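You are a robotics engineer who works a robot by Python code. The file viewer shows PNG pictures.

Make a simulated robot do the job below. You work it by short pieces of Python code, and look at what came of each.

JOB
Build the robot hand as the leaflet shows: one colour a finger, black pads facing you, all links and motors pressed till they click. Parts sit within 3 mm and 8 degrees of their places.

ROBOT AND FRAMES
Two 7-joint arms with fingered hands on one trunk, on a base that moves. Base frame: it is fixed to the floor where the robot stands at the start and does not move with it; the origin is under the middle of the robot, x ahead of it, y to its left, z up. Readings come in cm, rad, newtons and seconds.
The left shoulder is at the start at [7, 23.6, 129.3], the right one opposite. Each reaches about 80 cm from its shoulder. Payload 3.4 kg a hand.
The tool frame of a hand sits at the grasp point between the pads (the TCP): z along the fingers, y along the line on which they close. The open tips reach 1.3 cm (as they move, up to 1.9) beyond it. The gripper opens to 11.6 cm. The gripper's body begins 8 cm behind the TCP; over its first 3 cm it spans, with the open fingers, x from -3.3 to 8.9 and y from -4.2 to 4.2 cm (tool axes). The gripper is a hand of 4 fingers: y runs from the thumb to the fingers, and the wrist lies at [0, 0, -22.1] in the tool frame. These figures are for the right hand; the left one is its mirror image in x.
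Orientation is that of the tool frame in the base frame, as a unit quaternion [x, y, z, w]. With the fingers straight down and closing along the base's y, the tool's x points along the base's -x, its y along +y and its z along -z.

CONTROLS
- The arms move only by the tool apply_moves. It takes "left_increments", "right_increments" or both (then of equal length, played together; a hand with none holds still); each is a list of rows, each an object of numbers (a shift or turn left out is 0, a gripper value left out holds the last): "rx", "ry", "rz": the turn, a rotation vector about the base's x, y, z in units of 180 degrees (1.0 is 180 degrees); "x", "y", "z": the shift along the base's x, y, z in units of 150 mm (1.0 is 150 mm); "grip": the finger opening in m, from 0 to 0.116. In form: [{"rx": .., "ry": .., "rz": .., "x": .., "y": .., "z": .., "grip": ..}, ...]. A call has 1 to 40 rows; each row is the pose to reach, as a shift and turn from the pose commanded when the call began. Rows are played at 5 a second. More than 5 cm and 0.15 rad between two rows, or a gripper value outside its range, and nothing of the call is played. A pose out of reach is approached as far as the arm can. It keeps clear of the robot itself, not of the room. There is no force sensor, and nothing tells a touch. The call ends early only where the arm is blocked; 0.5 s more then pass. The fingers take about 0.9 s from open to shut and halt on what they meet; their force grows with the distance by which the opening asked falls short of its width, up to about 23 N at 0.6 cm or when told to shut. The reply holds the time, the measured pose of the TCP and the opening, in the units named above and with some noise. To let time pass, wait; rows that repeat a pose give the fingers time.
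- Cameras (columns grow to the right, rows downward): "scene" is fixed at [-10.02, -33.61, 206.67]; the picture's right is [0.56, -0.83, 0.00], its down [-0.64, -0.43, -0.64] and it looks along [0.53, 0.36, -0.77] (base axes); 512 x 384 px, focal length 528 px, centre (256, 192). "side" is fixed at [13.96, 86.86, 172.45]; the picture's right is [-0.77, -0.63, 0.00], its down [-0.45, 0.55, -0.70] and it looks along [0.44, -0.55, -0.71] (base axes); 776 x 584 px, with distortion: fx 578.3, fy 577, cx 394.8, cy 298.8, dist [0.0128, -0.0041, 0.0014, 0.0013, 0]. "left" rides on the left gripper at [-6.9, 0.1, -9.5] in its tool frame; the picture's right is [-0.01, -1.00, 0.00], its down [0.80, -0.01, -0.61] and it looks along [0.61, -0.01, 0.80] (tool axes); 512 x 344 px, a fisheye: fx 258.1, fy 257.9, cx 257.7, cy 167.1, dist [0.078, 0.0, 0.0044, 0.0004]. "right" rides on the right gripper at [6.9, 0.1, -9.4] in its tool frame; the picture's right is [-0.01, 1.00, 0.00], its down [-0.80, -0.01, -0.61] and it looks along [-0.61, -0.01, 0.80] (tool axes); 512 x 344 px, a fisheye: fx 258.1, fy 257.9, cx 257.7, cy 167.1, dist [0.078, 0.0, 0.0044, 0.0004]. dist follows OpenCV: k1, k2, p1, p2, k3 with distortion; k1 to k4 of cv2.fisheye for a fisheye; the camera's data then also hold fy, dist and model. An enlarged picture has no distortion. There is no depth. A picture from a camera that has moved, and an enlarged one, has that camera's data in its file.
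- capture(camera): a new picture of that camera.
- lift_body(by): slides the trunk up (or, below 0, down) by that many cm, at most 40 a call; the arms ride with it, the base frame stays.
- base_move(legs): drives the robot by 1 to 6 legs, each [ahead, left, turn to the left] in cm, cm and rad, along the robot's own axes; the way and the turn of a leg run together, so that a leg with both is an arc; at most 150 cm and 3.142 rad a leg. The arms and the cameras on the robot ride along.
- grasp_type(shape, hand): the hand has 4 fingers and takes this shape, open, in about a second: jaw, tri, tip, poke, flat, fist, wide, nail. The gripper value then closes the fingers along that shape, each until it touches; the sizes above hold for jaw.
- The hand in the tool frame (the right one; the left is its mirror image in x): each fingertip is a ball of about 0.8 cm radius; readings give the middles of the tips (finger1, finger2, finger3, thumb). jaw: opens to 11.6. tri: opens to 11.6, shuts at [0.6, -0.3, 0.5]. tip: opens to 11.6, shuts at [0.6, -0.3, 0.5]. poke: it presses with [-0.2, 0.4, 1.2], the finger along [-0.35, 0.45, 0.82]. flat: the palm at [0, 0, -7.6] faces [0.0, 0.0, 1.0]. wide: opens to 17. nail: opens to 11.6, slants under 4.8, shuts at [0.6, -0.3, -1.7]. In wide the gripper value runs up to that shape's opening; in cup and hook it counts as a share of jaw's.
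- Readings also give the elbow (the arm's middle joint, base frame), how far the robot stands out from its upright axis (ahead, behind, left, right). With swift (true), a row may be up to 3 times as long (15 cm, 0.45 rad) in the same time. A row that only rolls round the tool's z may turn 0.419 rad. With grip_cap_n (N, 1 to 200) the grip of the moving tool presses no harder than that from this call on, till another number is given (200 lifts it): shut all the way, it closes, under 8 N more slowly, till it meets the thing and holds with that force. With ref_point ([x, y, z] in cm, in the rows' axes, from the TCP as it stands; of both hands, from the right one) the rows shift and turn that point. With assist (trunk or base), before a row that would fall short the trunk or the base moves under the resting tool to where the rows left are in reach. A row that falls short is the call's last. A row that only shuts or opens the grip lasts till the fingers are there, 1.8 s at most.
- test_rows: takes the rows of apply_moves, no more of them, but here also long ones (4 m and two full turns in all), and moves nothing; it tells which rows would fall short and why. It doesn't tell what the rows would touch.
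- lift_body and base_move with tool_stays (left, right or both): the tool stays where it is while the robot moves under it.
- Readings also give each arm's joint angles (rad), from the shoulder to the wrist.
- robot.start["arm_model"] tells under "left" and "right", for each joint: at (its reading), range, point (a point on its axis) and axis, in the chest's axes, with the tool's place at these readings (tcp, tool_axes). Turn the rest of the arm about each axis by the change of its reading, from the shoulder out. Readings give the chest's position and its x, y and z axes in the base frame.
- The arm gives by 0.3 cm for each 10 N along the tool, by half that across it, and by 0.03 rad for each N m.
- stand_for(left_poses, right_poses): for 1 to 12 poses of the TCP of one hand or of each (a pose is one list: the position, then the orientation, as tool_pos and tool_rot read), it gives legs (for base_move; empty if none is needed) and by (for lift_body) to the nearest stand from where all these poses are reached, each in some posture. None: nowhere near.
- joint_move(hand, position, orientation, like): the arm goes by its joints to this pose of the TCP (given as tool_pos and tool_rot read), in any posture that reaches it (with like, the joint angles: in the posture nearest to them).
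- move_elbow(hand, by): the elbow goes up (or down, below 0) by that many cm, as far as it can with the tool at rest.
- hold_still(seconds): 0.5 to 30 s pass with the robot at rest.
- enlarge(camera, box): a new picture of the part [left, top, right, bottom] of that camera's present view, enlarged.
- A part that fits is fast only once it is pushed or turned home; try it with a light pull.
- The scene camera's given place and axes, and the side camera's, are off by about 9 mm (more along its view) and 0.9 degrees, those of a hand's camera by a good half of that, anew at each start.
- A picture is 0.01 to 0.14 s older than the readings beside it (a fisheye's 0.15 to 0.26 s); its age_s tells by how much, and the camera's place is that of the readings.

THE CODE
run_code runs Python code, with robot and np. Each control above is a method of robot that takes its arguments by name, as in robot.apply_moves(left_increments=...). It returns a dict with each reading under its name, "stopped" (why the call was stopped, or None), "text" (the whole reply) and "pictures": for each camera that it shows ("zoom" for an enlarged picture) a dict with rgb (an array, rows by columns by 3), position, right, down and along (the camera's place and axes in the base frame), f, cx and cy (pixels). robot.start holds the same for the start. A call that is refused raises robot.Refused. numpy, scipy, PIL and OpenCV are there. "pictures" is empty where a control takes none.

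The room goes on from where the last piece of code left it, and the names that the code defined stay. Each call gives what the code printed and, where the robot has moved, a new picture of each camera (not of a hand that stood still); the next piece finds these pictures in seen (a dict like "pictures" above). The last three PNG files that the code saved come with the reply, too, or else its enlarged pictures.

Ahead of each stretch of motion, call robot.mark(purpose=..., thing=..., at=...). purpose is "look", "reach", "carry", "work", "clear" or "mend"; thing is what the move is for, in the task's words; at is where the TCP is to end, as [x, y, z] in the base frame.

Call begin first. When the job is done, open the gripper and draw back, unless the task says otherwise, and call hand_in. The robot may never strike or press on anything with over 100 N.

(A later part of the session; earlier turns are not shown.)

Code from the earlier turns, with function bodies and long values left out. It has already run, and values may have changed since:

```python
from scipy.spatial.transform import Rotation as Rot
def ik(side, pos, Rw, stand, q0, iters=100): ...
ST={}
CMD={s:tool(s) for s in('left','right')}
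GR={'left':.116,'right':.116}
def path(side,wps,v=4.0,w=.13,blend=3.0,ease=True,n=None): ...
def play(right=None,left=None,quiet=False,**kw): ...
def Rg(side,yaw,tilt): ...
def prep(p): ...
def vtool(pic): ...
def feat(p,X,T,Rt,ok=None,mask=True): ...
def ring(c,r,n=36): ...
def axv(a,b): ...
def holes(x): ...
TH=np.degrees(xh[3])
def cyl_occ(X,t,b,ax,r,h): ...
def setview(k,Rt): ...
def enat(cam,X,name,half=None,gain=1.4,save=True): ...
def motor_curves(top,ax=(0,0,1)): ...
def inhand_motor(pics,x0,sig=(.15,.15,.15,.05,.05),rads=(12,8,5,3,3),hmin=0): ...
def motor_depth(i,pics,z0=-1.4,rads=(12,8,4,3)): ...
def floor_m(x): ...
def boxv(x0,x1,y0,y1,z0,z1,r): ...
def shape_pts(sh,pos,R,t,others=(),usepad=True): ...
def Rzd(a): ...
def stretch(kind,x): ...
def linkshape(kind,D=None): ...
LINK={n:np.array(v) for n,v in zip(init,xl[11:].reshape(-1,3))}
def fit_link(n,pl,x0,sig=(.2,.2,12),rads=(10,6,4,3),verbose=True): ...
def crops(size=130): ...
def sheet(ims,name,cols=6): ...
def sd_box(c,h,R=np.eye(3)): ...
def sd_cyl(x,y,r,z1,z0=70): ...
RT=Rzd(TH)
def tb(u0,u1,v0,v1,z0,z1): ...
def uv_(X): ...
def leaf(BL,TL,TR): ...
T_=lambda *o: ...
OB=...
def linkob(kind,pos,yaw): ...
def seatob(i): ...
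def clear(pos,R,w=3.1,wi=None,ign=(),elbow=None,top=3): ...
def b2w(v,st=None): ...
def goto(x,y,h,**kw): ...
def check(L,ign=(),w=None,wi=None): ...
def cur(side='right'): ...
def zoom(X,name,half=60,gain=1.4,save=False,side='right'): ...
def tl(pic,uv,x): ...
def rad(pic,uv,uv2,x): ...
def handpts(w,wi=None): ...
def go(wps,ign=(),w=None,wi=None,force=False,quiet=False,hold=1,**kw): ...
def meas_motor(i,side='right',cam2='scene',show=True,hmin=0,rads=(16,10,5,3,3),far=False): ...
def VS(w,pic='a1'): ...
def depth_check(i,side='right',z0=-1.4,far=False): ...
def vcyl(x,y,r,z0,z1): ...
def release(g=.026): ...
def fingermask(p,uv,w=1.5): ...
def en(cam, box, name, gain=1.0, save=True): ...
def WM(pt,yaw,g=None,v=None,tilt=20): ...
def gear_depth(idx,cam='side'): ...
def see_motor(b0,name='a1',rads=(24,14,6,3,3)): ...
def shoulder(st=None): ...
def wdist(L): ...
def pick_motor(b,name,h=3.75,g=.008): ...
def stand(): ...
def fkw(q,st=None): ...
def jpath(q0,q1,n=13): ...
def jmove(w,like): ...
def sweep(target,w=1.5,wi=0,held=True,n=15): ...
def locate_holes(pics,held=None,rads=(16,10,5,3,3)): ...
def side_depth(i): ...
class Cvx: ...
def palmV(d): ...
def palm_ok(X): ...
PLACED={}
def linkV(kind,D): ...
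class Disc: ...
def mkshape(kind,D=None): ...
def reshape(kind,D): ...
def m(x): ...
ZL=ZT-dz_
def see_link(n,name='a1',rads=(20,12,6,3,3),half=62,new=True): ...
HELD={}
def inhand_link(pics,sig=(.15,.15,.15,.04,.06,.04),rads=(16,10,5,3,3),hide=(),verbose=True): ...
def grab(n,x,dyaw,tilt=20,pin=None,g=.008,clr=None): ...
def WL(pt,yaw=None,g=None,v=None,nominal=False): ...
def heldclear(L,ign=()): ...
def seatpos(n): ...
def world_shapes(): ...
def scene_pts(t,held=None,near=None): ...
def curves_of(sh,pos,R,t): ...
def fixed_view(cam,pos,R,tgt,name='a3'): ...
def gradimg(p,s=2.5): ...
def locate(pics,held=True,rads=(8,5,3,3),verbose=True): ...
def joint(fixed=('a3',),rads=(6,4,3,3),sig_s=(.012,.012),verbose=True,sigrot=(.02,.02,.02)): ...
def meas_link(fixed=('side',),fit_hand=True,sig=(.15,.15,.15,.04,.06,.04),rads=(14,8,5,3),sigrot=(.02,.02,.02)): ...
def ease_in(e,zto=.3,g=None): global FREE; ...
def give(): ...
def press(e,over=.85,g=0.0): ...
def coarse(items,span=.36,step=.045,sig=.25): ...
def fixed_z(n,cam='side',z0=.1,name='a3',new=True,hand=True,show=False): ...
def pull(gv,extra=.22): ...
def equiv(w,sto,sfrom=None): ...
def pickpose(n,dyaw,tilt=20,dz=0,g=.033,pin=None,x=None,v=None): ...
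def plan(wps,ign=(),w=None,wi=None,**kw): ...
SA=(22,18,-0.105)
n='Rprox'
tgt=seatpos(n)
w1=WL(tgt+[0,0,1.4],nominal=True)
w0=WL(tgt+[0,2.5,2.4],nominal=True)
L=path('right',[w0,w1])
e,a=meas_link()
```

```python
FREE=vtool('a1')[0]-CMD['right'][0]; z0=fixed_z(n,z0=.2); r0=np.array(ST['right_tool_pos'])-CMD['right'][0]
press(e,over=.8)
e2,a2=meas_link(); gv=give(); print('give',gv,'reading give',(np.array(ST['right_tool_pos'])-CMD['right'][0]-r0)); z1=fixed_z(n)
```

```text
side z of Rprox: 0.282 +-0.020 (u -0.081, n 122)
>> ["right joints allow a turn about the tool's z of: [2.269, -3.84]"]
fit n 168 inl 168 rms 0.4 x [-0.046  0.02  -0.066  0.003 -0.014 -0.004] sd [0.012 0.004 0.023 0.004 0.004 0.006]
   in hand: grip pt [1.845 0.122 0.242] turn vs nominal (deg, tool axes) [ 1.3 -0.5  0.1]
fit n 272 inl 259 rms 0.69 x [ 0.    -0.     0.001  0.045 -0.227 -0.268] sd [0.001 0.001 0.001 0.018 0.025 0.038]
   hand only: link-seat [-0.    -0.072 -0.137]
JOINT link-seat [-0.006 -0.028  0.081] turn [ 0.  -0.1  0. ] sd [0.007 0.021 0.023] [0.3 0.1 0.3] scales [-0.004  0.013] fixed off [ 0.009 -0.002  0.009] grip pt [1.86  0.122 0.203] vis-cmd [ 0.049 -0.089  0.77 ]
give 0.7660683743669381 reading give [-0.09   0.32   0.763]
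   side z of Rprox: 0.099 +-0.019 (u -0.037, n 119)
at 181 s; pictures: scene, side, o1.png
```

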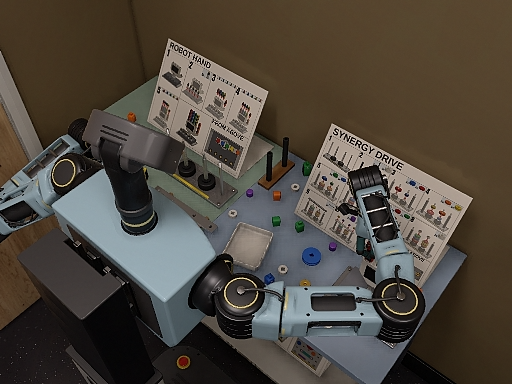

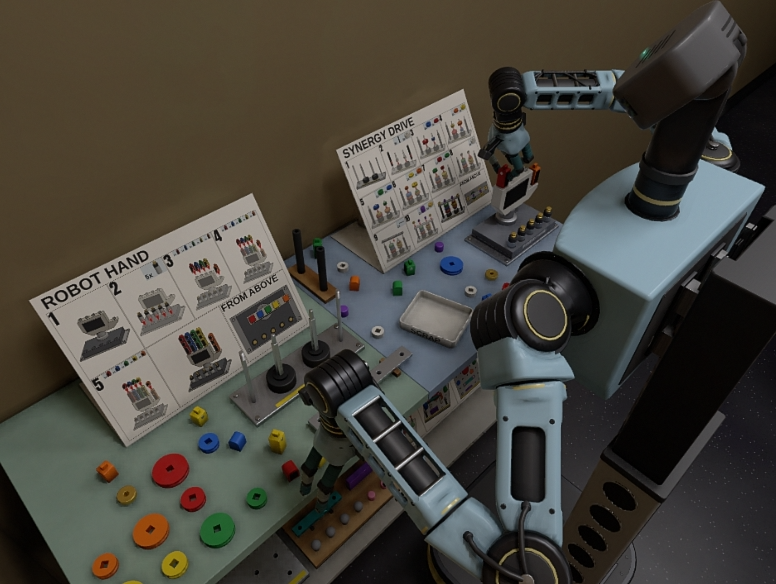

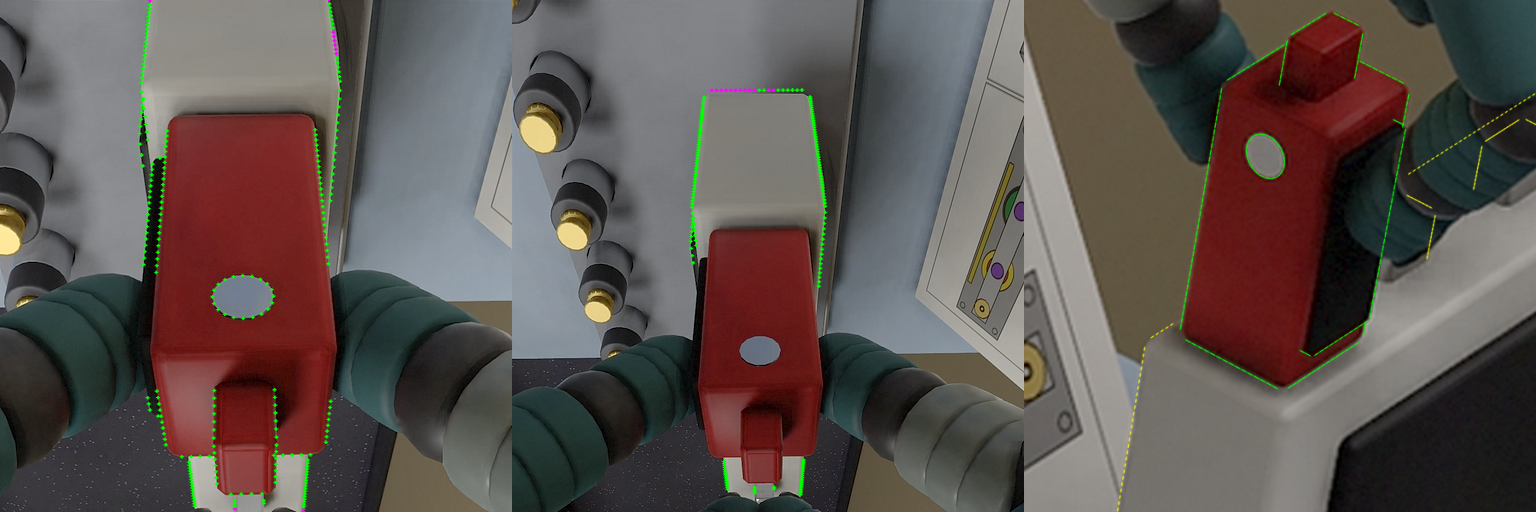

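```python
pull(gv,.29)
e3,a3=meas_link(); print('give',give(),'reading give',(np.array(ST['right_tool_pos'])-CMD['right'][0]-r0)); z2=fixed_z(n)
```

```text
>> ["right joints allow a turn about the tool's z of: [2.269, -3.665]"]
fit n 168 inl 168 rms 0.4 x [ 0.031 -0.007  0.102 -0.004  0.003 -0.001] sd [0.012 0.004 0.023 0.004 0.004 0.006]
   in hand: grip pt [1.891 0.115 0.305] turn vs nominal (deg, tool axes) [ 1.1 -0.6  0.1]
fit n 272 inl 245 rms 0.54 x [ 0.    -0.001 -0.001  0.032 -0.266 -0.344] sd [0.001 0.001 0.001 0.018 0.025 0.04 ]
   hand only: link-seat [ 0.006 -0.062 -0.152]
JOINT link-seat [-0.002 -0.055  0.064] turn [-0.1  0.1  0.1] sd [0.007 0.021 0.023] [0.3 0.1 0.3] scales [-0.005  0.011] fixed off [ 0.009 -0.001  0.008] grip pt [1.908 0.116 0.265] vis-cmd [ 0.073 -0.134 -0.222]
give -0.22618471768436166 reading give [-0.09   0.15  -0.173]
   side z of Rprox: 0.104 +-0.019 (u -0.039, n 120)
at 182 s; pictures: scene, side, o1.png
```

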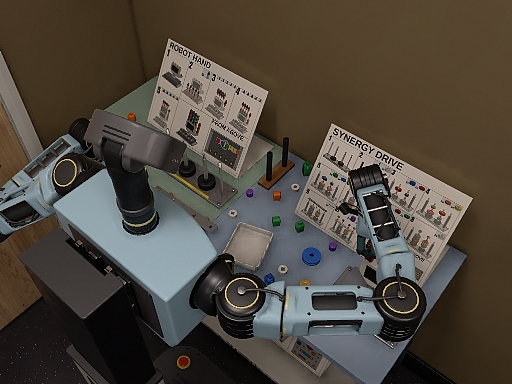

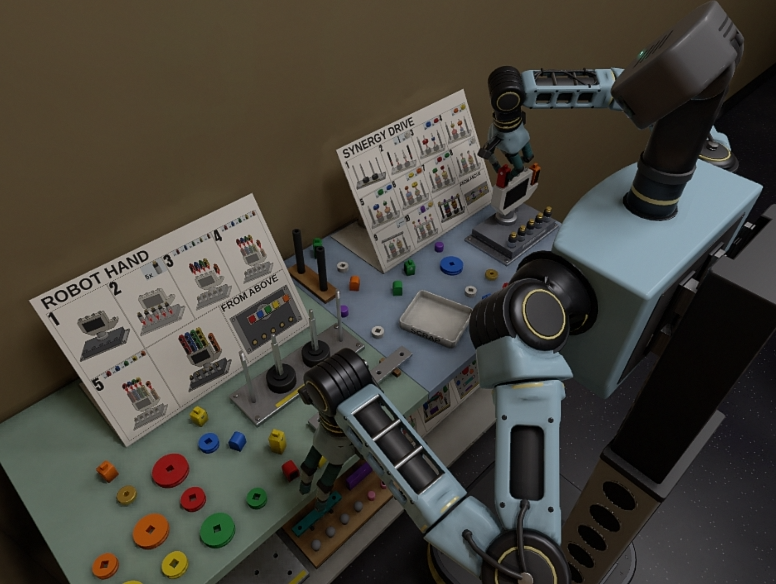

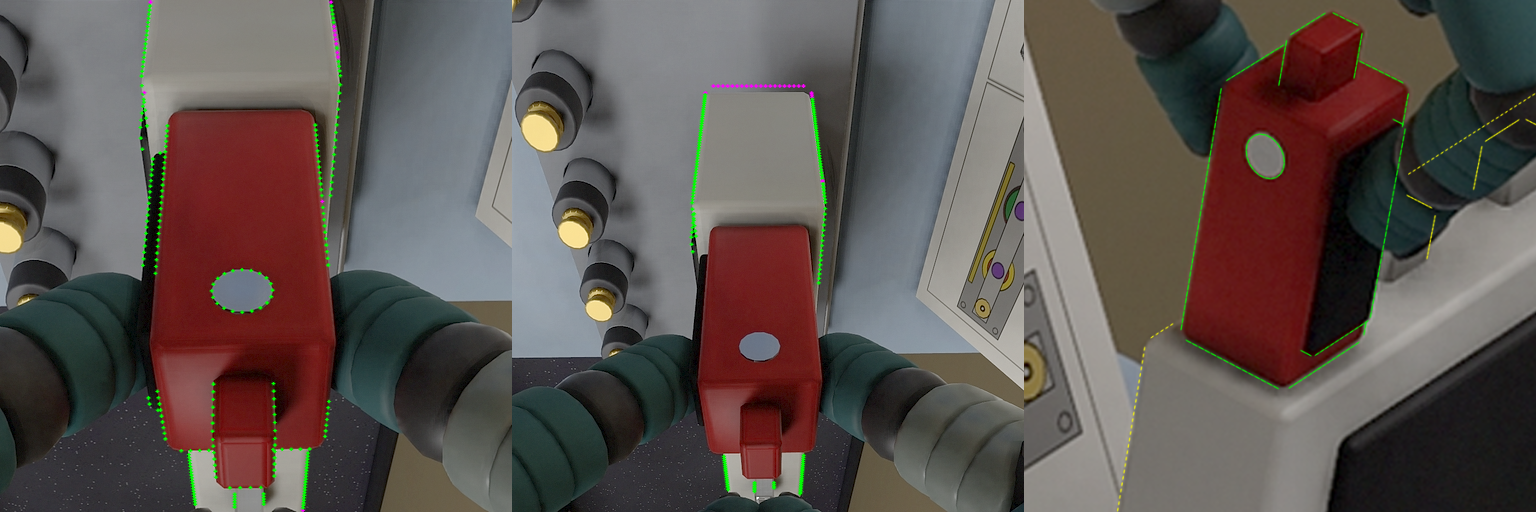

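```python
def done(n,z): 
    PLACED[n]=seatpos(n)+[0,0,z]; OB[n]=linkob(n[1:],PLACED[n],TH)
done('Rprox',.1)
def qtrack(L,q=None,st=None):
    q=np.array(ST['right_joint angles']) if q is None else q; st=st or stand(); out=[]
    for a,b,g in L:
        q,er,el=ik('right',a,b,st,q); out.append((q.round(2),round(er,2),el.round(0)))
    return out
n='Bprox'; p0,R0c=CMD['right']; GR['right']=.033
for tilt in (20,10):
    wv=pickpose(n,-90,tilt,dz=2.8); wp=pickpose(n,-90,tilt); print('pick clear',clear(wp[0],wp[1],3.3,ign=[n,'table']))
    wm=(np.array([57,-12,101.]),Rg('right',-135,tilt),.033)
    wps=[(p0+[0,0,2.5],R0c,.033,2.5),(p0+[-1,0,4],R0c,.033),wm,(wv[0]+[0,0,4],wv[1],.033),wv]
    L=plan(wps+[wp],ign=[n,'Rprox']); print(min(clear(a,b,3.3,top=1,ign=[n])[0] for a,b,g in L[1:]))
    print(qtrack(L)[-1])
GR['right']=0.0
```

```text
pick clear [(2.57, 'disc14', 'near'), (2.62, 'Rmid', 'near'), (4.06, 'seat0', 'cam')]
rows 16 clearance ((2.44, 'table', 'near'), 15) | every row is in reach
wdist 32.0 39.8
(0.71, 'Rprox', 'near')
(array([ 1.25,  1.11, -1.73,  2.09,  1.5 , -1.47,  2.5 ]), np.float64(0.0), array([ 38., -31., 115.]))
pick clear [(2.57, 'disc14', 'near'), (2.65, 'Rmid', 'near'), (5.34, 'seat0', 'cam')]
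rows 17 clearance ((2.44, 'table', 'near'), 16) | every row is in reach
wdist 28.1 39.8
(0.85, 'Rprox', 'near')
(array([ 1.24,  1.21, -1.75,  2.24,  1.31, -1.36,  2.59]), np.float64(0.0), array([ 35., -32., 116.]))
at 182 s; pictures: scene, side
```

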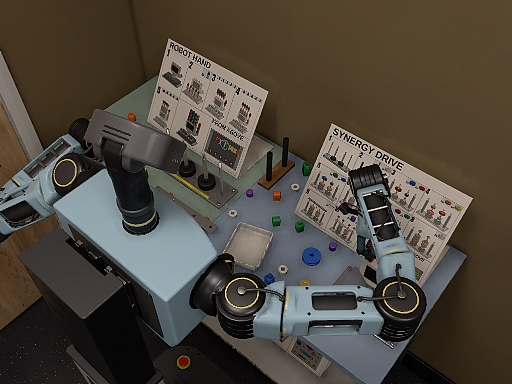

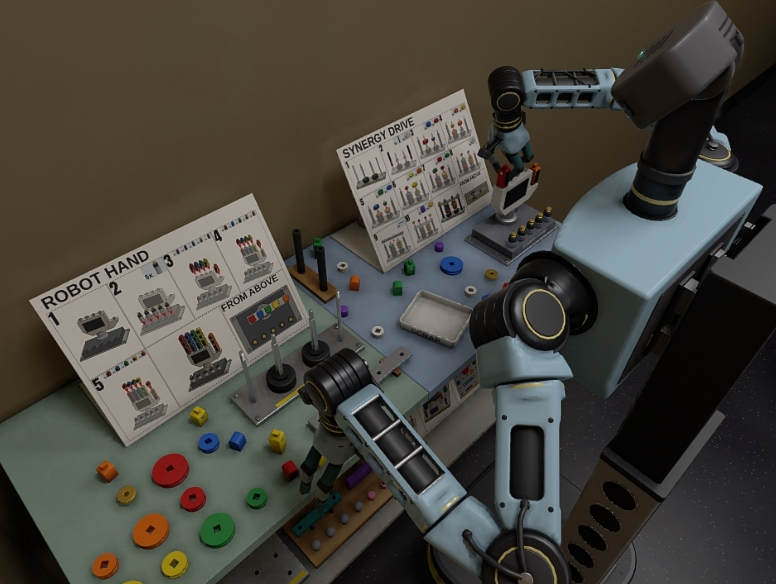

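```python
def leave(thing,wps_after,ign_after=(),g=.033,up=(3.2,4.6),nextthing=None,at=None,hold=2,ignself=None):
    """open, rise off the placed link, flow on along wps_after"""
    global FREE
    p0,R0c=CMD['right']; g0=GR['right']; GR['right']=g
    wps=[(p0+[0,0,up[0]],R0c,g,2.5),(p0+[0,0,up[1]],R0c,g)]+list(wps_after)
    L=path('right',wps); L=L+[L[-1]]*hold
    ok=check(L,ign=list(ign_after)+[HELD['n']]); GR['right']=g0
    own=[clear(a,b,g*100,top=99) for a,b,gg in L[:6]]; print('own',[[c[0] for c in o if c[1]==HELD['n']][0] for o in own])
    qt=qtrack(L); print('arm',min(clear(a,b,3.3,elbow=t[2],top=1,ign=list(ign_after)+[HELD['n']])[0] for (a,b,gg),t in zip(L,qt)),'q end',qt[-1][0],'max ik err',max(t[1] for t in qt))
    assert ok
    robot.mark(purpose='clear',thing=thing,at=[float(v) for v in p0+[0,0,up[1]]])
    release(g); FREE=np.zeros(3)
    if nextthing: robot.mark(purpose='reach',thing=nextthing,at=[float(v) for v in at])
    play(right=L)
n='Bprox'; wv=pickpose(n,-90,20,dz=2.8); wp=pickpose(n,-90,20)
leave('red base link',[(np.array([57,-12,102.]),Rg('right',-135,20),.033),(wv[0]+[0,0,4],wv[1],.033),wv],[n],nextthing='blue base link',at=wp[0])
x=see_link(n); print(x); fixed_z('Rprox',hand=False)
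```

```text
rows 18 clearance ((3.47, 't1', 'near'), 0) | every row is in reach
own [0.4, 1.7, 1.62, 1.18, 1.69, 2.48]
arm (3.47, 't1', 'near') q end [ 1.3   1.14 -1.7   2.14  1.56 -1.52  2.52] max ik err 0.0
>> ["right joints allow a turn about the tool's z of: [2.269, -3.665]"]
>> ["right joints allow a turn about the tool's z of: [0.349, -5.411]"]
right pos [49.3  -8.55 87.5 ] err [0.1  0.08 0.16] roterr deg [-0.09 -0.05 -0.24] w 3.4 
   tips [[1.92, 2.45, 0.5], [-1.96, 2.48, 0.45], [-1.91, -2.39, 0.46], [1.86, -2.45, 0.5]] 
   q [1.508, 1.114, -1.922, 2.147, 1.614, -1.44, 2.529] elbow [38.41, -30.85, 118.52]
t 186.9 base [22.02, 18.16, -0.105] chest [22.28, 17.88, 120.47] stopped None
fit n 217 inl 216 rms 0.68 x [ 50.938  -8.716  80.039 -92.74 ] sd [0.015 0.004 0.021 0.294]
[ 50.938  -8.716  80.039 -92.74 ]
   side z of Rprox: 0.106 +-0.020 (u -0.039, n 141)
at 187 s; pictures: scene, right, side, o1.png
```

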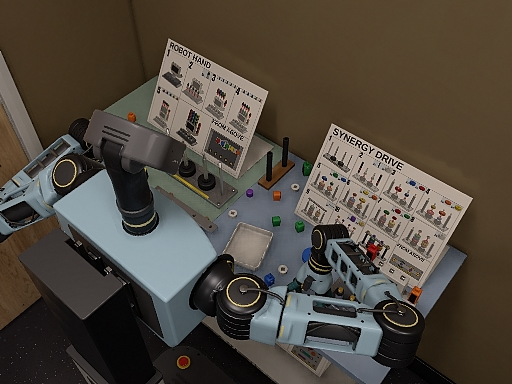

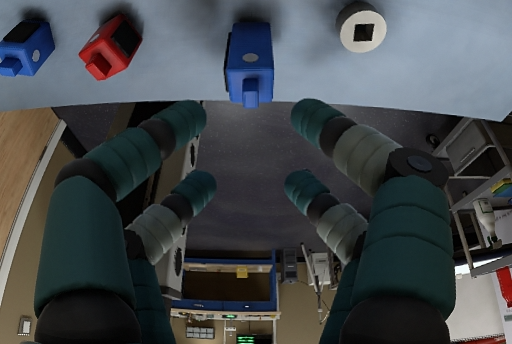

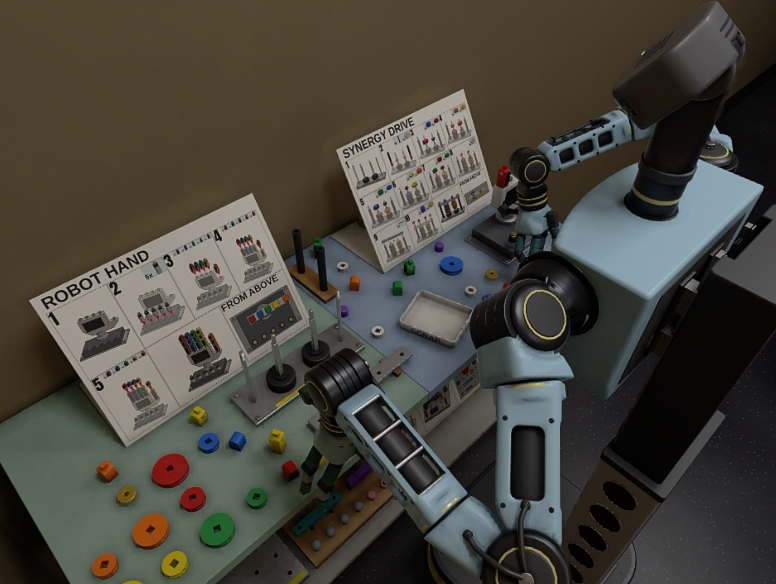

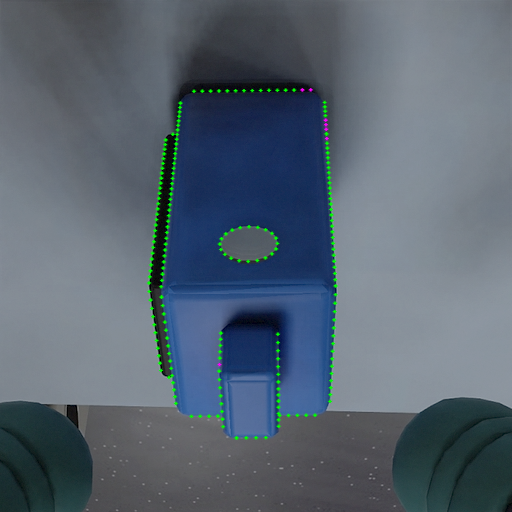

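```python
ok=grab(n,x,-90,20); assert ok
tgt=seatpos(n); robot.mark(purpose='carry',thing='blue base link',at=[float(v) for v in WL(tgt,nominal=True)[0]])
p0,R0c=CMD['right']
wps=[(p0+[0,0,3],R0c,0.0,2.5),(p0+[1,-1,11],Rg('right',-165,20),0.0),WL(tgt+RT@[-6,1,3.5],yaw=TH-15,nominal=True),WL(tgt+RT@[-1,0,2.8],nominal=True),WL(tgt+[0,0,1.4],nominal=True,v=2)]
L=path('right',wps); print(heldclear(L[1:],ign=['t2']),heldclear(L[1:]))
assert heldclear(L[1:],ign=['t2'])[0]>.6
go(wps,w=1.8,wi=0,hold=2)
e,a=meas_link()
```

```text
move [-0.076 -0.018 -3.08 ]
rows 4 clearance ((2.16, 'table', 'near'), 3) | every row is in reach
>> ["right joints allow a turn about the tool's z of: [0.349, -5.411]"]
>> ["right joints allow a turn about the tool's z of: [0.349, -5.411]"]
width 1.76 [[1.86, 1.64, 0.34], [-1.89, 0.54, 0.02], [-1.86, -0.53, -0.1], [1.96, -1.58, 0.4]]
(0.87, 'Rprox') (0.55, 't2')
rows 17 clearance ((1.3, 'Rprox', 'near'), 14) | every row is in reach
>> ["right joints allow a turn about the tool's z of: [2.269, -3.665]"]
right pos [ 65.51 -21.8  101.36] err [ 0.09 -0.14  0.08] roterr deg [0.21 0.26 0.08] w 1.77 
   tips [[1.86, 1.64, 0.34], [-1.89, 0.54, 0.02], [-1.86, -0.53, -0.1], [1.96, -1.58, 0.4]] 
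   q [1.765, 1.042, -1.759, 1.799, 1.403, -1.763, 0.719] elbow [39.74, -30.12, 123.13]
t 192.7 base [22.02, 18.16, -0.105] chest [22.22, 17.9, 120.72] stopped None
fit n 120 inl 118 rms 0.53 x [-0.029  0.069 -0.302  0.034  0.002  0.007] sd [0.017 0.005 0.026 0.005 0.01  0.006]
   in hand: grip pt [1.851 0.139 0.148] turn vs nominal (deg, tool axes) [2.  0.1 0.4]
fit n 348 inl 336 rms 0.86 x [-0.    -0.001 -0.001  0.075 -0.172  0.048] sd [0.001 0.001 0.001 0.011 0.016 0.015]
   hand only: link-seat [-0.011 -0.097  1.744]
JOINT link-seat [-0.014 -0.08   1.717] turn [ 0.2  1.8 -1.2] sd [0.006 0.016 0.016] [0.4 0.1 0.3] scales [-0.007 -0.012] fixed off [0.012 0.008 0.018] grip pt [1.891 0.141 0.079] vis-cmd [-0.002 -0.231 -0.031]
at 193 s; pictures: scene, right, side, o1.png
```

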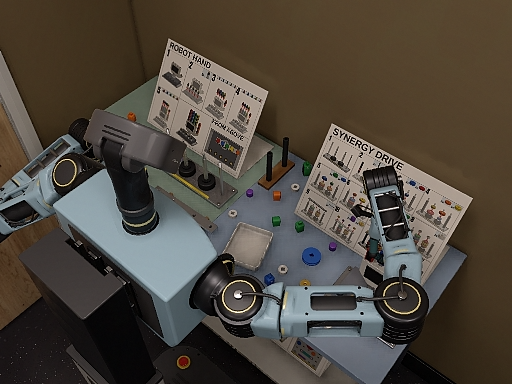

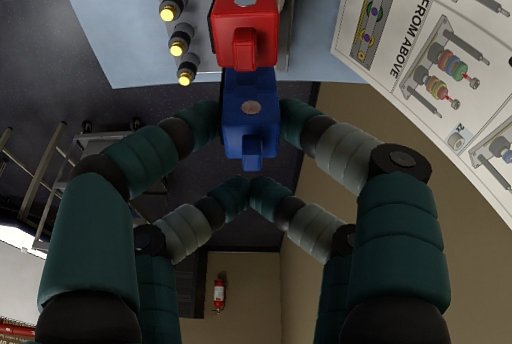

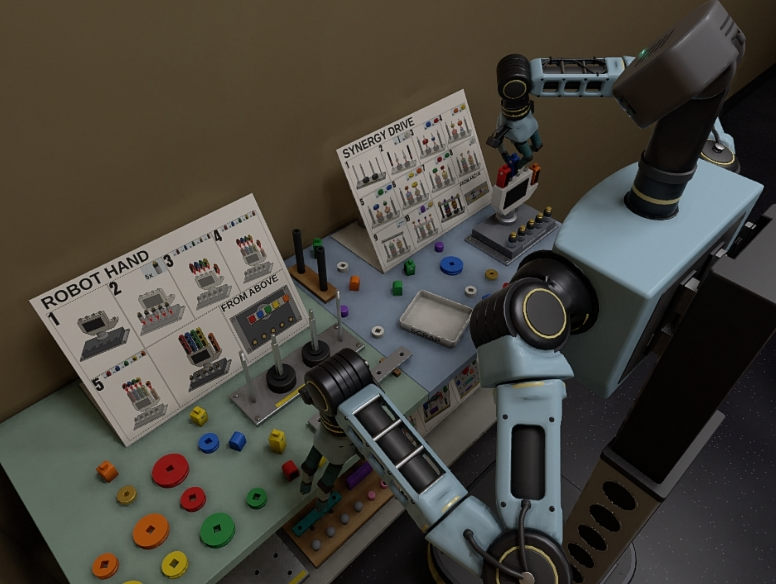

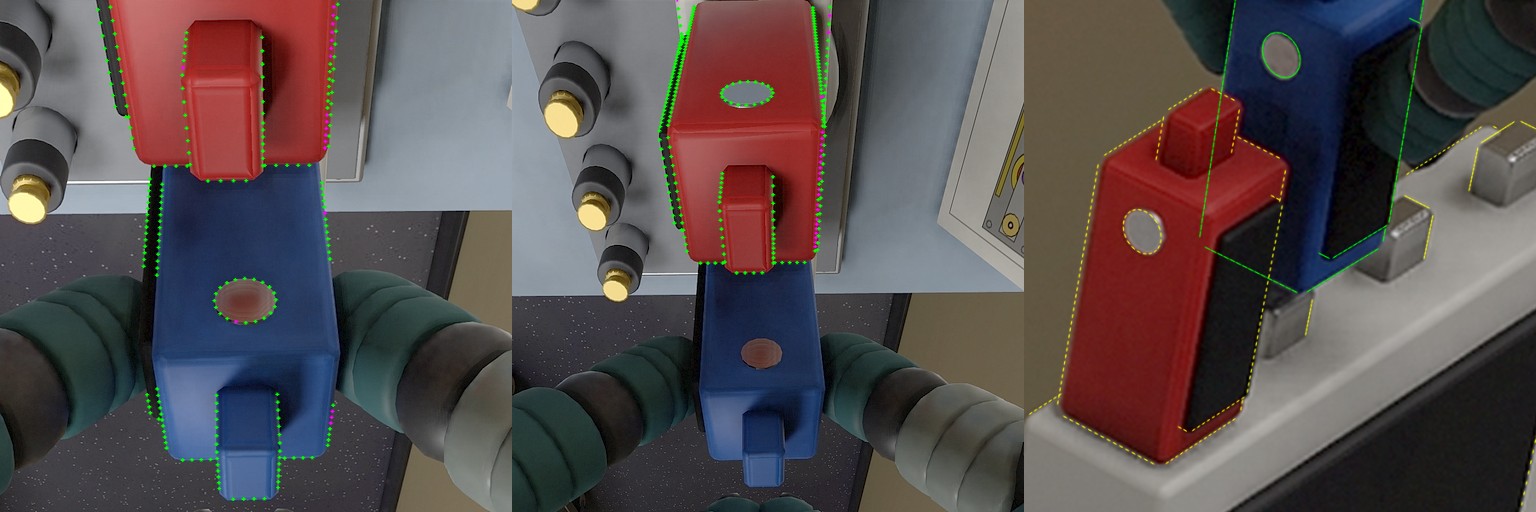

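```python
robot.mark(purpose='work',thing='blue base link',at=[float(v) for v in WL(tgt)[0]])
go([VS(WL(tgt+[0,0,1.15]))],n=2,hold=2,w=1.8,wi=0,quiet=True)
e,a=meas_link()
```

```text
rows 4 clearance ((1.08, 'Rprox', 'near'), 1) | every row is in reach
>> ["right joints allow a turn about the tool's z of: [2.269, -3.665]"]
fit n 98 inl 96 rms 0.52 x [-0.031 -0.001  0.054 -0.001 -0.    -0.   ] sd [0.022 0.007 0.032 0.006 0.011 0.006]
   in hand: grip pt [1.859 0.14  0.134] turn vs nominal (deg, tool axes) [1.9 0.1 0.5]
fit n 348 inl 344 rms 0.75 x [-0.    -0.     0.     0.022 -0.156 -0.096] sd [0.001 0.001 0.001 0.01  0.015 0.013]
   hand only: link-seat [0.017 0.087 1.144]
JOINT link-seat [0.018 0.082 1.101] turn [ 0.3 -0.2 -0. ] sd [0.006 0.018 0.017] [0.4 0.2 0.3] scales [-0.003 -0.007] fixed off [0.014 0.01  0.017] grip pt [1.869 0.139 0.126] vis-cmd [ 0.01  -0.131 -0.049]
at 194 s; pictures: scene, right, side, o1.png
```

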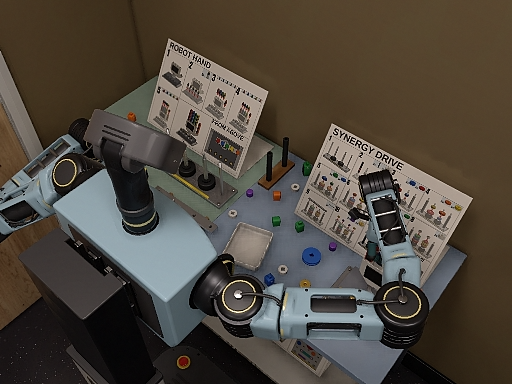

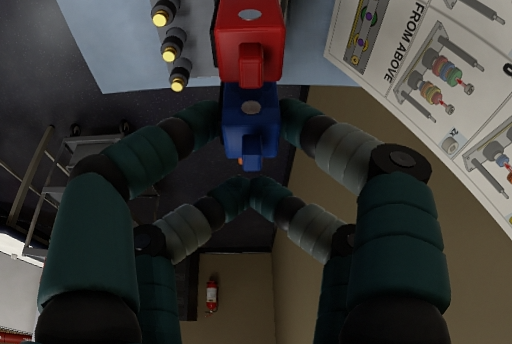

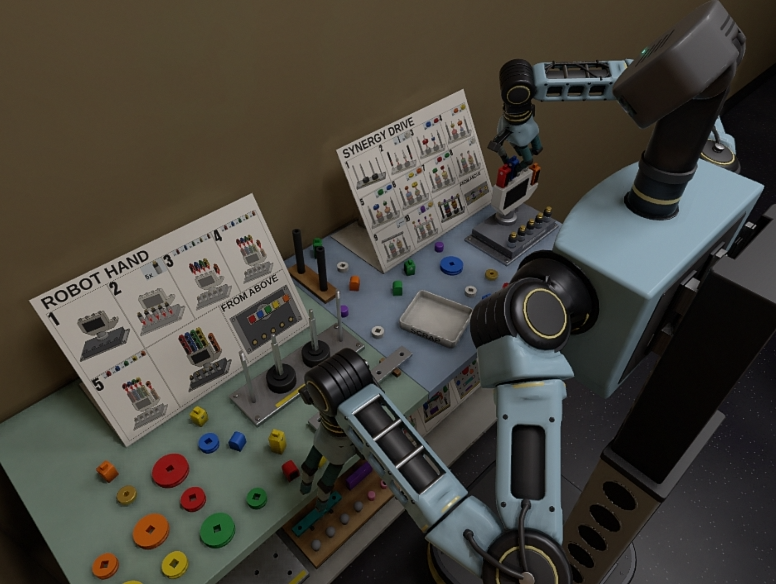

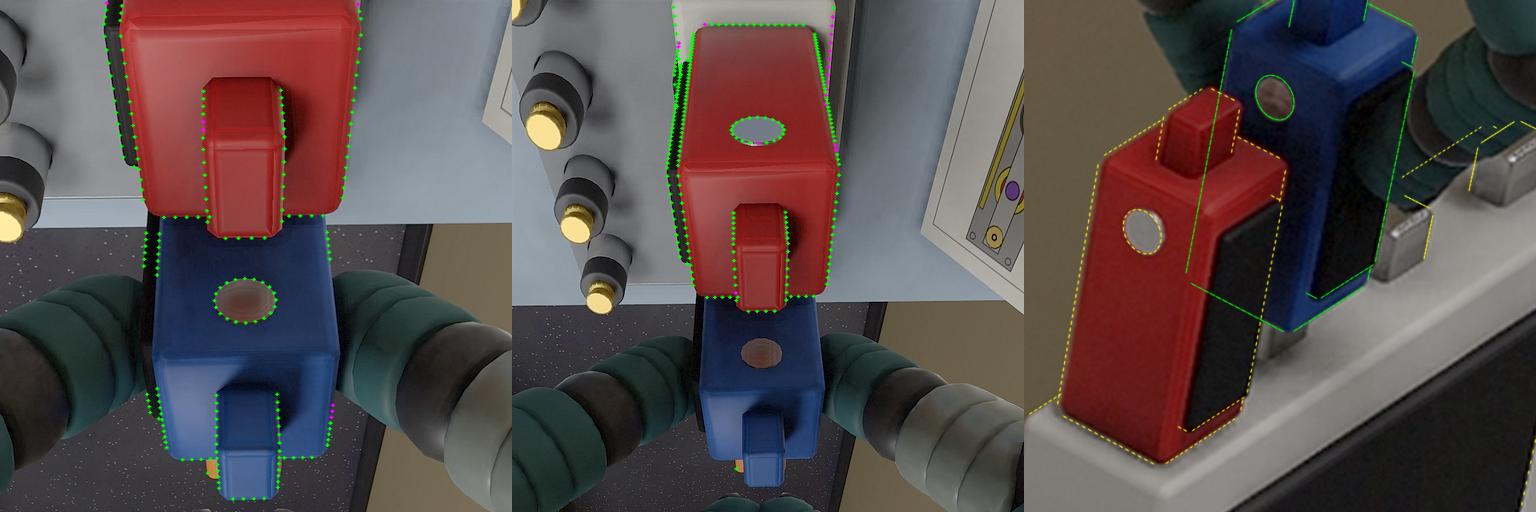

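```python
ease_in(e)
e,a=meas_link(); print('give',give())
```

```text
>> ["right joints allow a turn about the tool's z of: [2.269, -3.665]"]
fit n 75 inl 72 rms 0.49 x [-0.021 -0.001  0.025  0.002  0.001  0.001] sd [0.034 0.01  0.046 0.007 0.013 0.008]
   in hand: grip pt [1.848 0.138 0.151] turn vs nominal (deg, tool axes) [2.  0.3 0.6]
fit n 394 inl 389 rms 0.79 x [-0.001 -0.001  0.001  0.065 -0.115  0.095] sd [0.001 0.001 0.001 0.007 0.013 0.011]
   hand only: link-seat [-0.022 -0.008  0.444]
JOINT link-seat [-0.013 -0.032  0.411] turn [ 0.1 -0.5 -0.1] sd [0.007 0.022 0.018] [0.4 0.3 0.3] scales [-0.003 -0.007] fixed off [0.014 0.011 0.013] grip pt [1.853 0.139 0.145] vis-cmd [-0.019 -0.131  0.075]
give 0.12372906854075438
at 195 s; pictures: scene, right, side, o1.png
```

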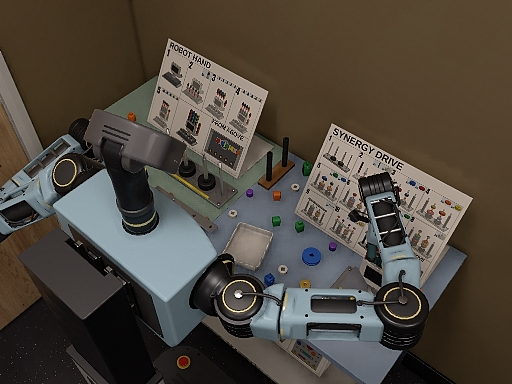

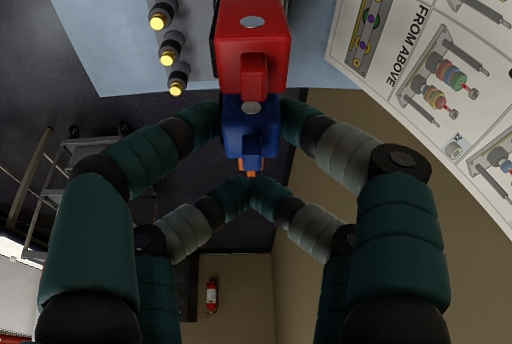

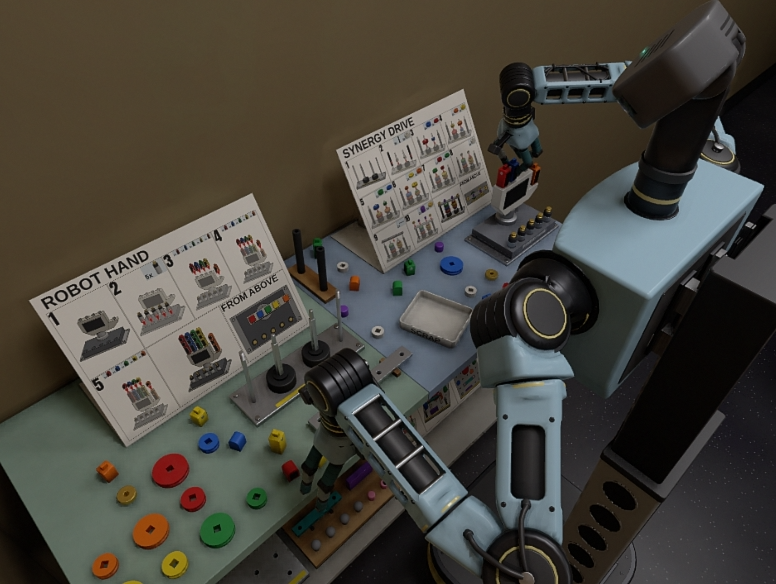

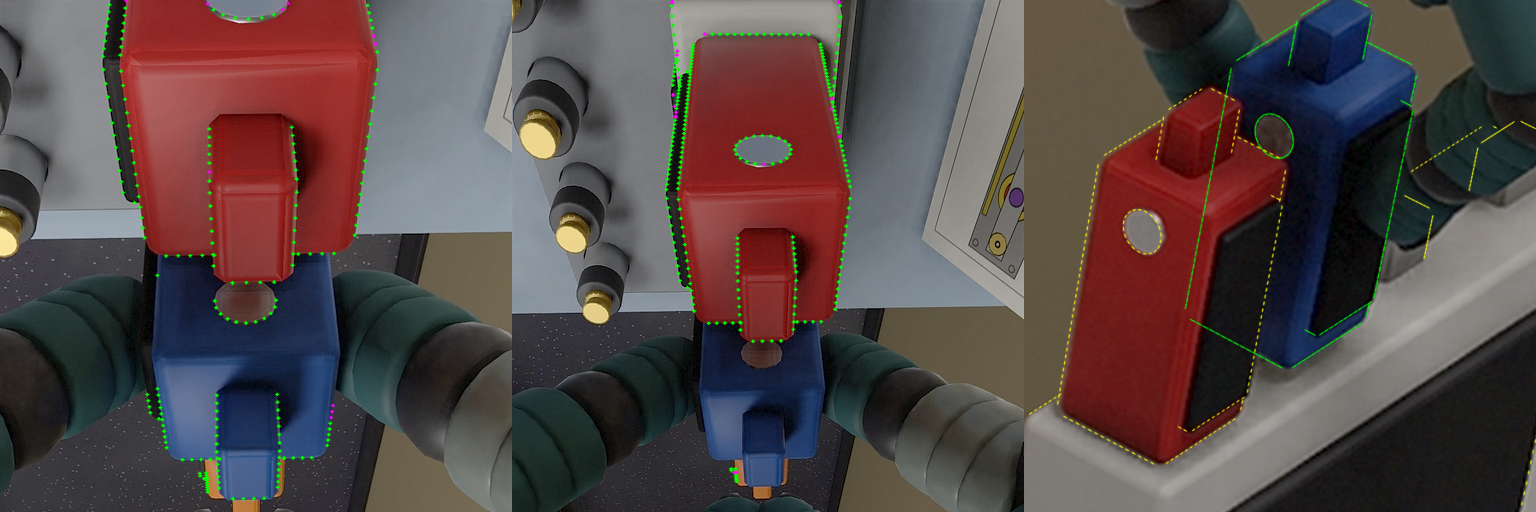

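```python
def home(n,e,zhome=.1,over=.8,extra=.26,tol=.07,fixed=('side',)):
    global FREE,r0,gv
    FREE=vtool('a1')[0]-CMD['right'][0]; z0=fixed_z(n,z0=e[2]); r0=np.array(ST['right_tool_pos'])-CMD['right'][0]
    press([0,0,e[2]-zhome+.1],over=over)
    e2,a2=meas_link(fixed); gv=give(); print('PRESS give',gv,'reading give',(np.array(ST['right_tool_pos'])-CMD['right'][0]-r0)); z1=fixed_z(n,z0=zhome)
    if abs(z1-zhome)>tol or gv<.55: print('NOT HOME?'); return None
    pull(gv,extra)
    e3,a3=meas_link(fixed); print('PULL give',give(),'reading give',(np.array(ST['right_tool_pos'])-CMD['right'][0]-r0)); z2=fixed_z(n,z0=zhome)
    print('z',z0,z1,z2,'joint z',e2[2],e3[2]); return z2
z=home(n,e)
```

```text
side z of Bprox: 0.388 +-0.020 (u -0.055, n 85)
>> ["right joints allow a turn about the tool's z of: [2.269, -3.665]"]
fit n 67 inl 66 rms 0.7 x [-0.096  0.01  -0.04   0.01  -0.012 -0.009] sd [0.038 0.012 0.051 0.007 0.046 0.01 ]
   in hand: grip pt [1.757 0.149 0.105] turn vs nominal (deg, tool axes) [ 2.5 -0.5  0.2]
fit n 423 inl 418 rms 0.82 x [-0.001 -0.001  0.     0.037 -0.079 -0.025] sd [0.001 0.001 0.001 0.007 0.011 0.011]
   hand only: link-seat [-0.007 -0.08   0.069]
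JOINT link-seat [ 0.004 -0.031  0.079] turn [ 0.  -0.1  0.1] sd [0.008 0.024 0.02 ] [0.6 0.3 0.4] scales [-0.005 -0.007] fixed off [0.015 0.012 0.006] grip pt [1.785 0.153 0.052] vis-cmd [ 0.007 -0.096  0.837]
PRESS give 0.762020705426977 reading give [0.05  0.26  0.781]
   side z of Bprox: 0.089 +-0.020 (u -0.029, n 74)
>> ["right joints allow a turn about the tool's z of: [2.269, -3.665]"]
fit n 69 inl 67 rms 0.57 x [ 0.016  0.012  0.077 -0.002  0.01   0.001] sd [0.037 0.012 0.048 0.007 0.02  0.01 ]
   in hand: grip pt [1.801 0.165 0.128] turn vs nominal (deg, tool axes) [2.4 0.4 0.2]
fit n 423 inl 413 rms 0.81 x [-0.    -0.002  0.     0.03  -0.194 -0.146] sd [0.001 0.001 0.001 0.007 0.012 0.01 ]
   hand only: link-seat [-0.002  0.003  0.103]
JOINT link-seat [-0.001 -0.004  0.089] turn [0.5 0.1 0.2] sd [0.008 0.024 0.02 ] [0.6 0.3 0.4] scales [-0.004 -0.006] fixed off [0.015 0.012 0.009] grip pt [1.808 0.163 0.109] vis-cmd [ 0.004 -0.102 -0.114]
PULL give -0.1893741610641939 reading give [ 0.08   0.11  -0.181]
   side z of Bprox: 0.096 +-0.020 (u -0.027, n 74)
z 0.3884959096992414 0.08896150481387427 0.09610931643702868 joint z 0.0792989677585183 0.0889199497625981
at 197 s; pictures: scene, right, side, o1.png
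```

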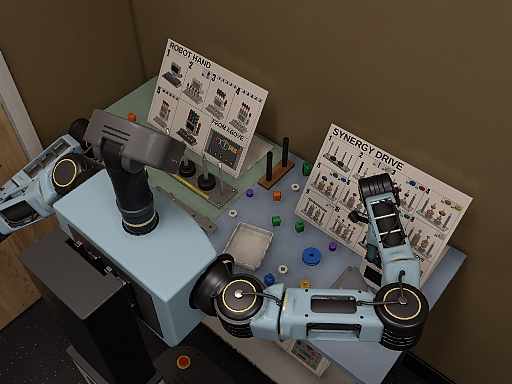

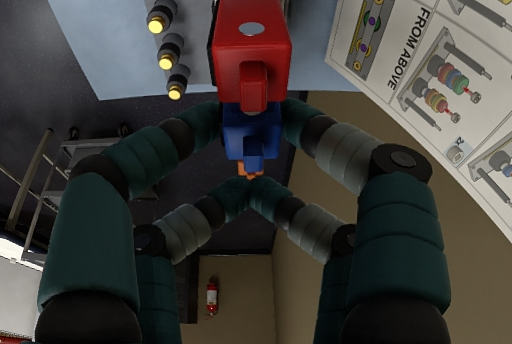

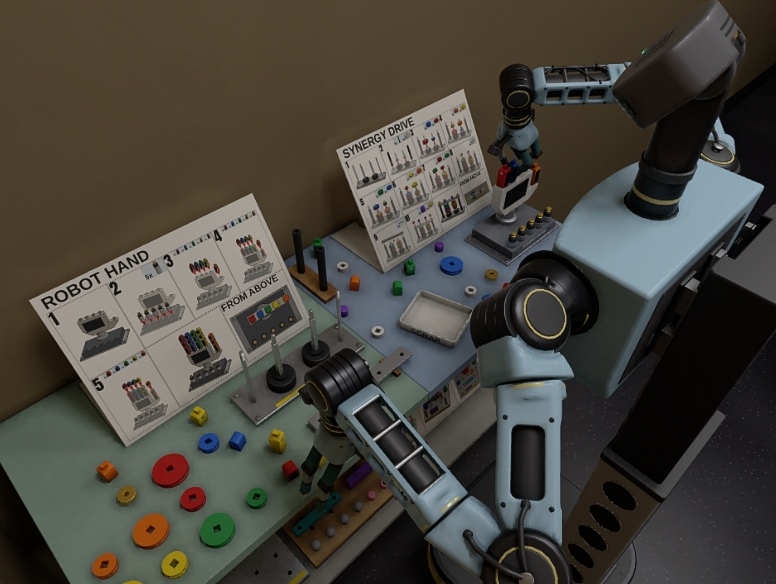

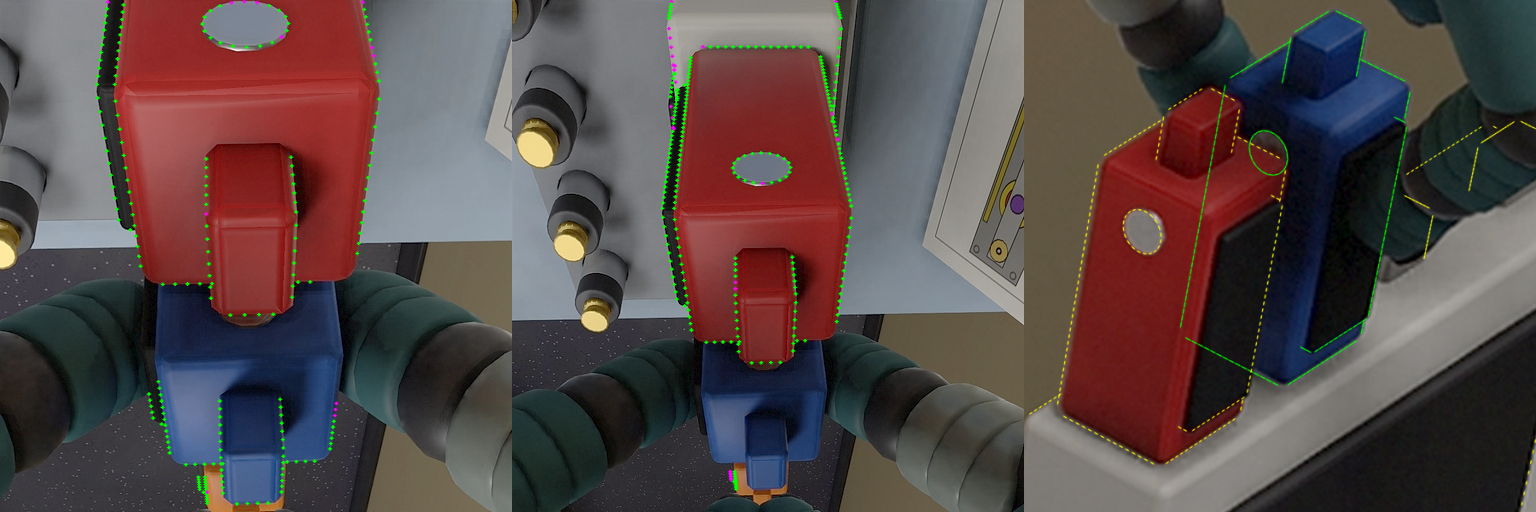

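```python
done('Bprox',.095)
FAR=np.array([-1.88,0,.45])
xg=see_link('Gprox',name='Gview',new=False); print(xg)
def gpose(tilt,roll,dyaw=0,dz=0,gh=3.35,pin=FAR,l=None,g=.031):
    l=LINK['Gprox'] if l is None else l
    c=np.array([l[0],l[1],ZL])+Rzd(l[2])@[-.07,0,gh]
    R=Rg('right',l[2]+90+dyaw,tilt)@Rot.from_rotvec([np.radians(roll),0,0]).as_matrix()
    return (c+[0,0,dz]-R@pin,R,g,None)
res=[]
for tilt in range(-12,20,2):
    for roll in range(-16,17,2):
        for dy in (-12,-6,0,6,12):
            w=gpose(tilt,roll,dy); c=clear(w[0],w[1],3.1,ign=['Gprox','table'],top=3); res.append((c[0][0],tilt,roll,dy,c))
res.sort(key=lambda r:-r[0])
for r in res[:8]: print(r)
print()
for r in [r for r in res if r[3]==0][:8]: print(r)
print()
for r in [r for r in res if r[3]==0 and abs(r[2])<=4][:5]: print(r)
```

```text
fit n 204 inl 203 rms 0.27 x [ 94.075  16.698  80.124 -44.605] sd [0.09  0.01  0.074 1.429]
[ 94.075  16.698  80.124 -44.605]
(0.59, 4, 16, -12, [(0.59, 'post2', 'idle'), (0.66, 'leafS', 'cam'), (1.46, 'disc7', 'near')])
(0.52, 2, 14, -12, [(0.52, 'leafS', 'cam'), (0.56, 'post2', 'body'), (1.55, 'disc7', 'near')])
(0.5, 6, 16, -12, [(0.5, 'leafS', 'cam'), (0.68, 'post2', 'idle'), (1.41, 'disc7', 'near')])
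(0.41, 0, 12, -12, [(0.41, 'leafS', 'cam'), (0.49, 'post2', 'body'), (1.4, 'wall', 'idle')])
(0.4, 2, 16, -12, [(0.4, 'post2', 'body'), (0.84, 'leafS', 'cam'), (1.51, 'disc7', 'near')])
(0.34, -4, 10, -12, [(0.34, 'post2', 'body'), (0.57, 'leafS', 'cam'), (1.01, 'wall', 'idle')])
(0.34, -2, 10, -12, [(0.34, 'leafS', 'cam'), (0.49, 'post2', 'idle'), (1.15, 'wall', 'idle')])
(0.34, 4, 14, -12, [(0.34, 'leafS', 'cam'), (0.65, 'post2', 'idle'), (1.49, 'disc7', 'near')])

(0.11, -8, 12, 0, [(0.11, 'leafS', 'cam'), (0.14, 'post2', 'body'), (0.35, 'wall', 'idle')])
(0.09, -6, 16, 0, [(0.09, 'leafS', 'cam'), (0.3, 'post2', 'body'), (0.73, 'wall', 'idle')])
(0.04, -10, 10, 0, [(0.04, 'post2', 'body'), (0.12, 'wall', 'idle'), (0.23, 'leafS', 'cam')])
(0.02, -8, 14, 0, [(0.02, 'post2', 'body'), (0.22, 'leafS', 'cam'), (0.48, 'wall', 'idle')])
(-0.03, -8, 16, 0, [(-0.03, 'post2', 'body'), (0.4, 'leafS', 'cam'), (0.61, 'wall', 'idle')])
(-0.09, -6, 14, 0, [(-0.09, 'leafS', 'cam'), (0.34, 'post2', 'body'), (0.59, 'wall', 'idle')])
(-0.12, -8, 10, 0, [(-0.12, 'leafS', 'cam'), (0.23, 'wall', 'idle'), (0.32, 'post2', 'body')])
(-0.16, -10, 12, 0, [(-0.16, 'post2', 'body'), (0.24, 'wall', 'idle'), (0.43, 'leafS', 'cam')])

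(-0.46, -4, 4, 0, [(-0.46, 'leafS', 'cam'), (-0.1, 'wall', 'wrist'), (1.5, 'post2', 'idle')])
(-0.54, -2, 4, 0, [(-0.54, 'leafS', 'cam'), (0.19, 'wall', 'idle'), (1.62, 'post2', 'idle')])
(-0.59, -2, 2, 0, [(-0.59, 'leafS', 'cam'), (-0.2, 'wall', 'wrist'), (1.67, 'post2', 'idle')])
(-0.61, -6, 4, 0, [(-0.61, 'wall', 'wrist'), (-0.37, 'leafS', 'cam'), (1.37, 'post2', 'idle')])
(-0.61, 0, 4, 0, [(-0.61, 'leafS', 'cam'), (0.29, 'wall', 'idle'), (1.75, 'post2', 'idle')])
at 197 s; pictures: o1.png
```

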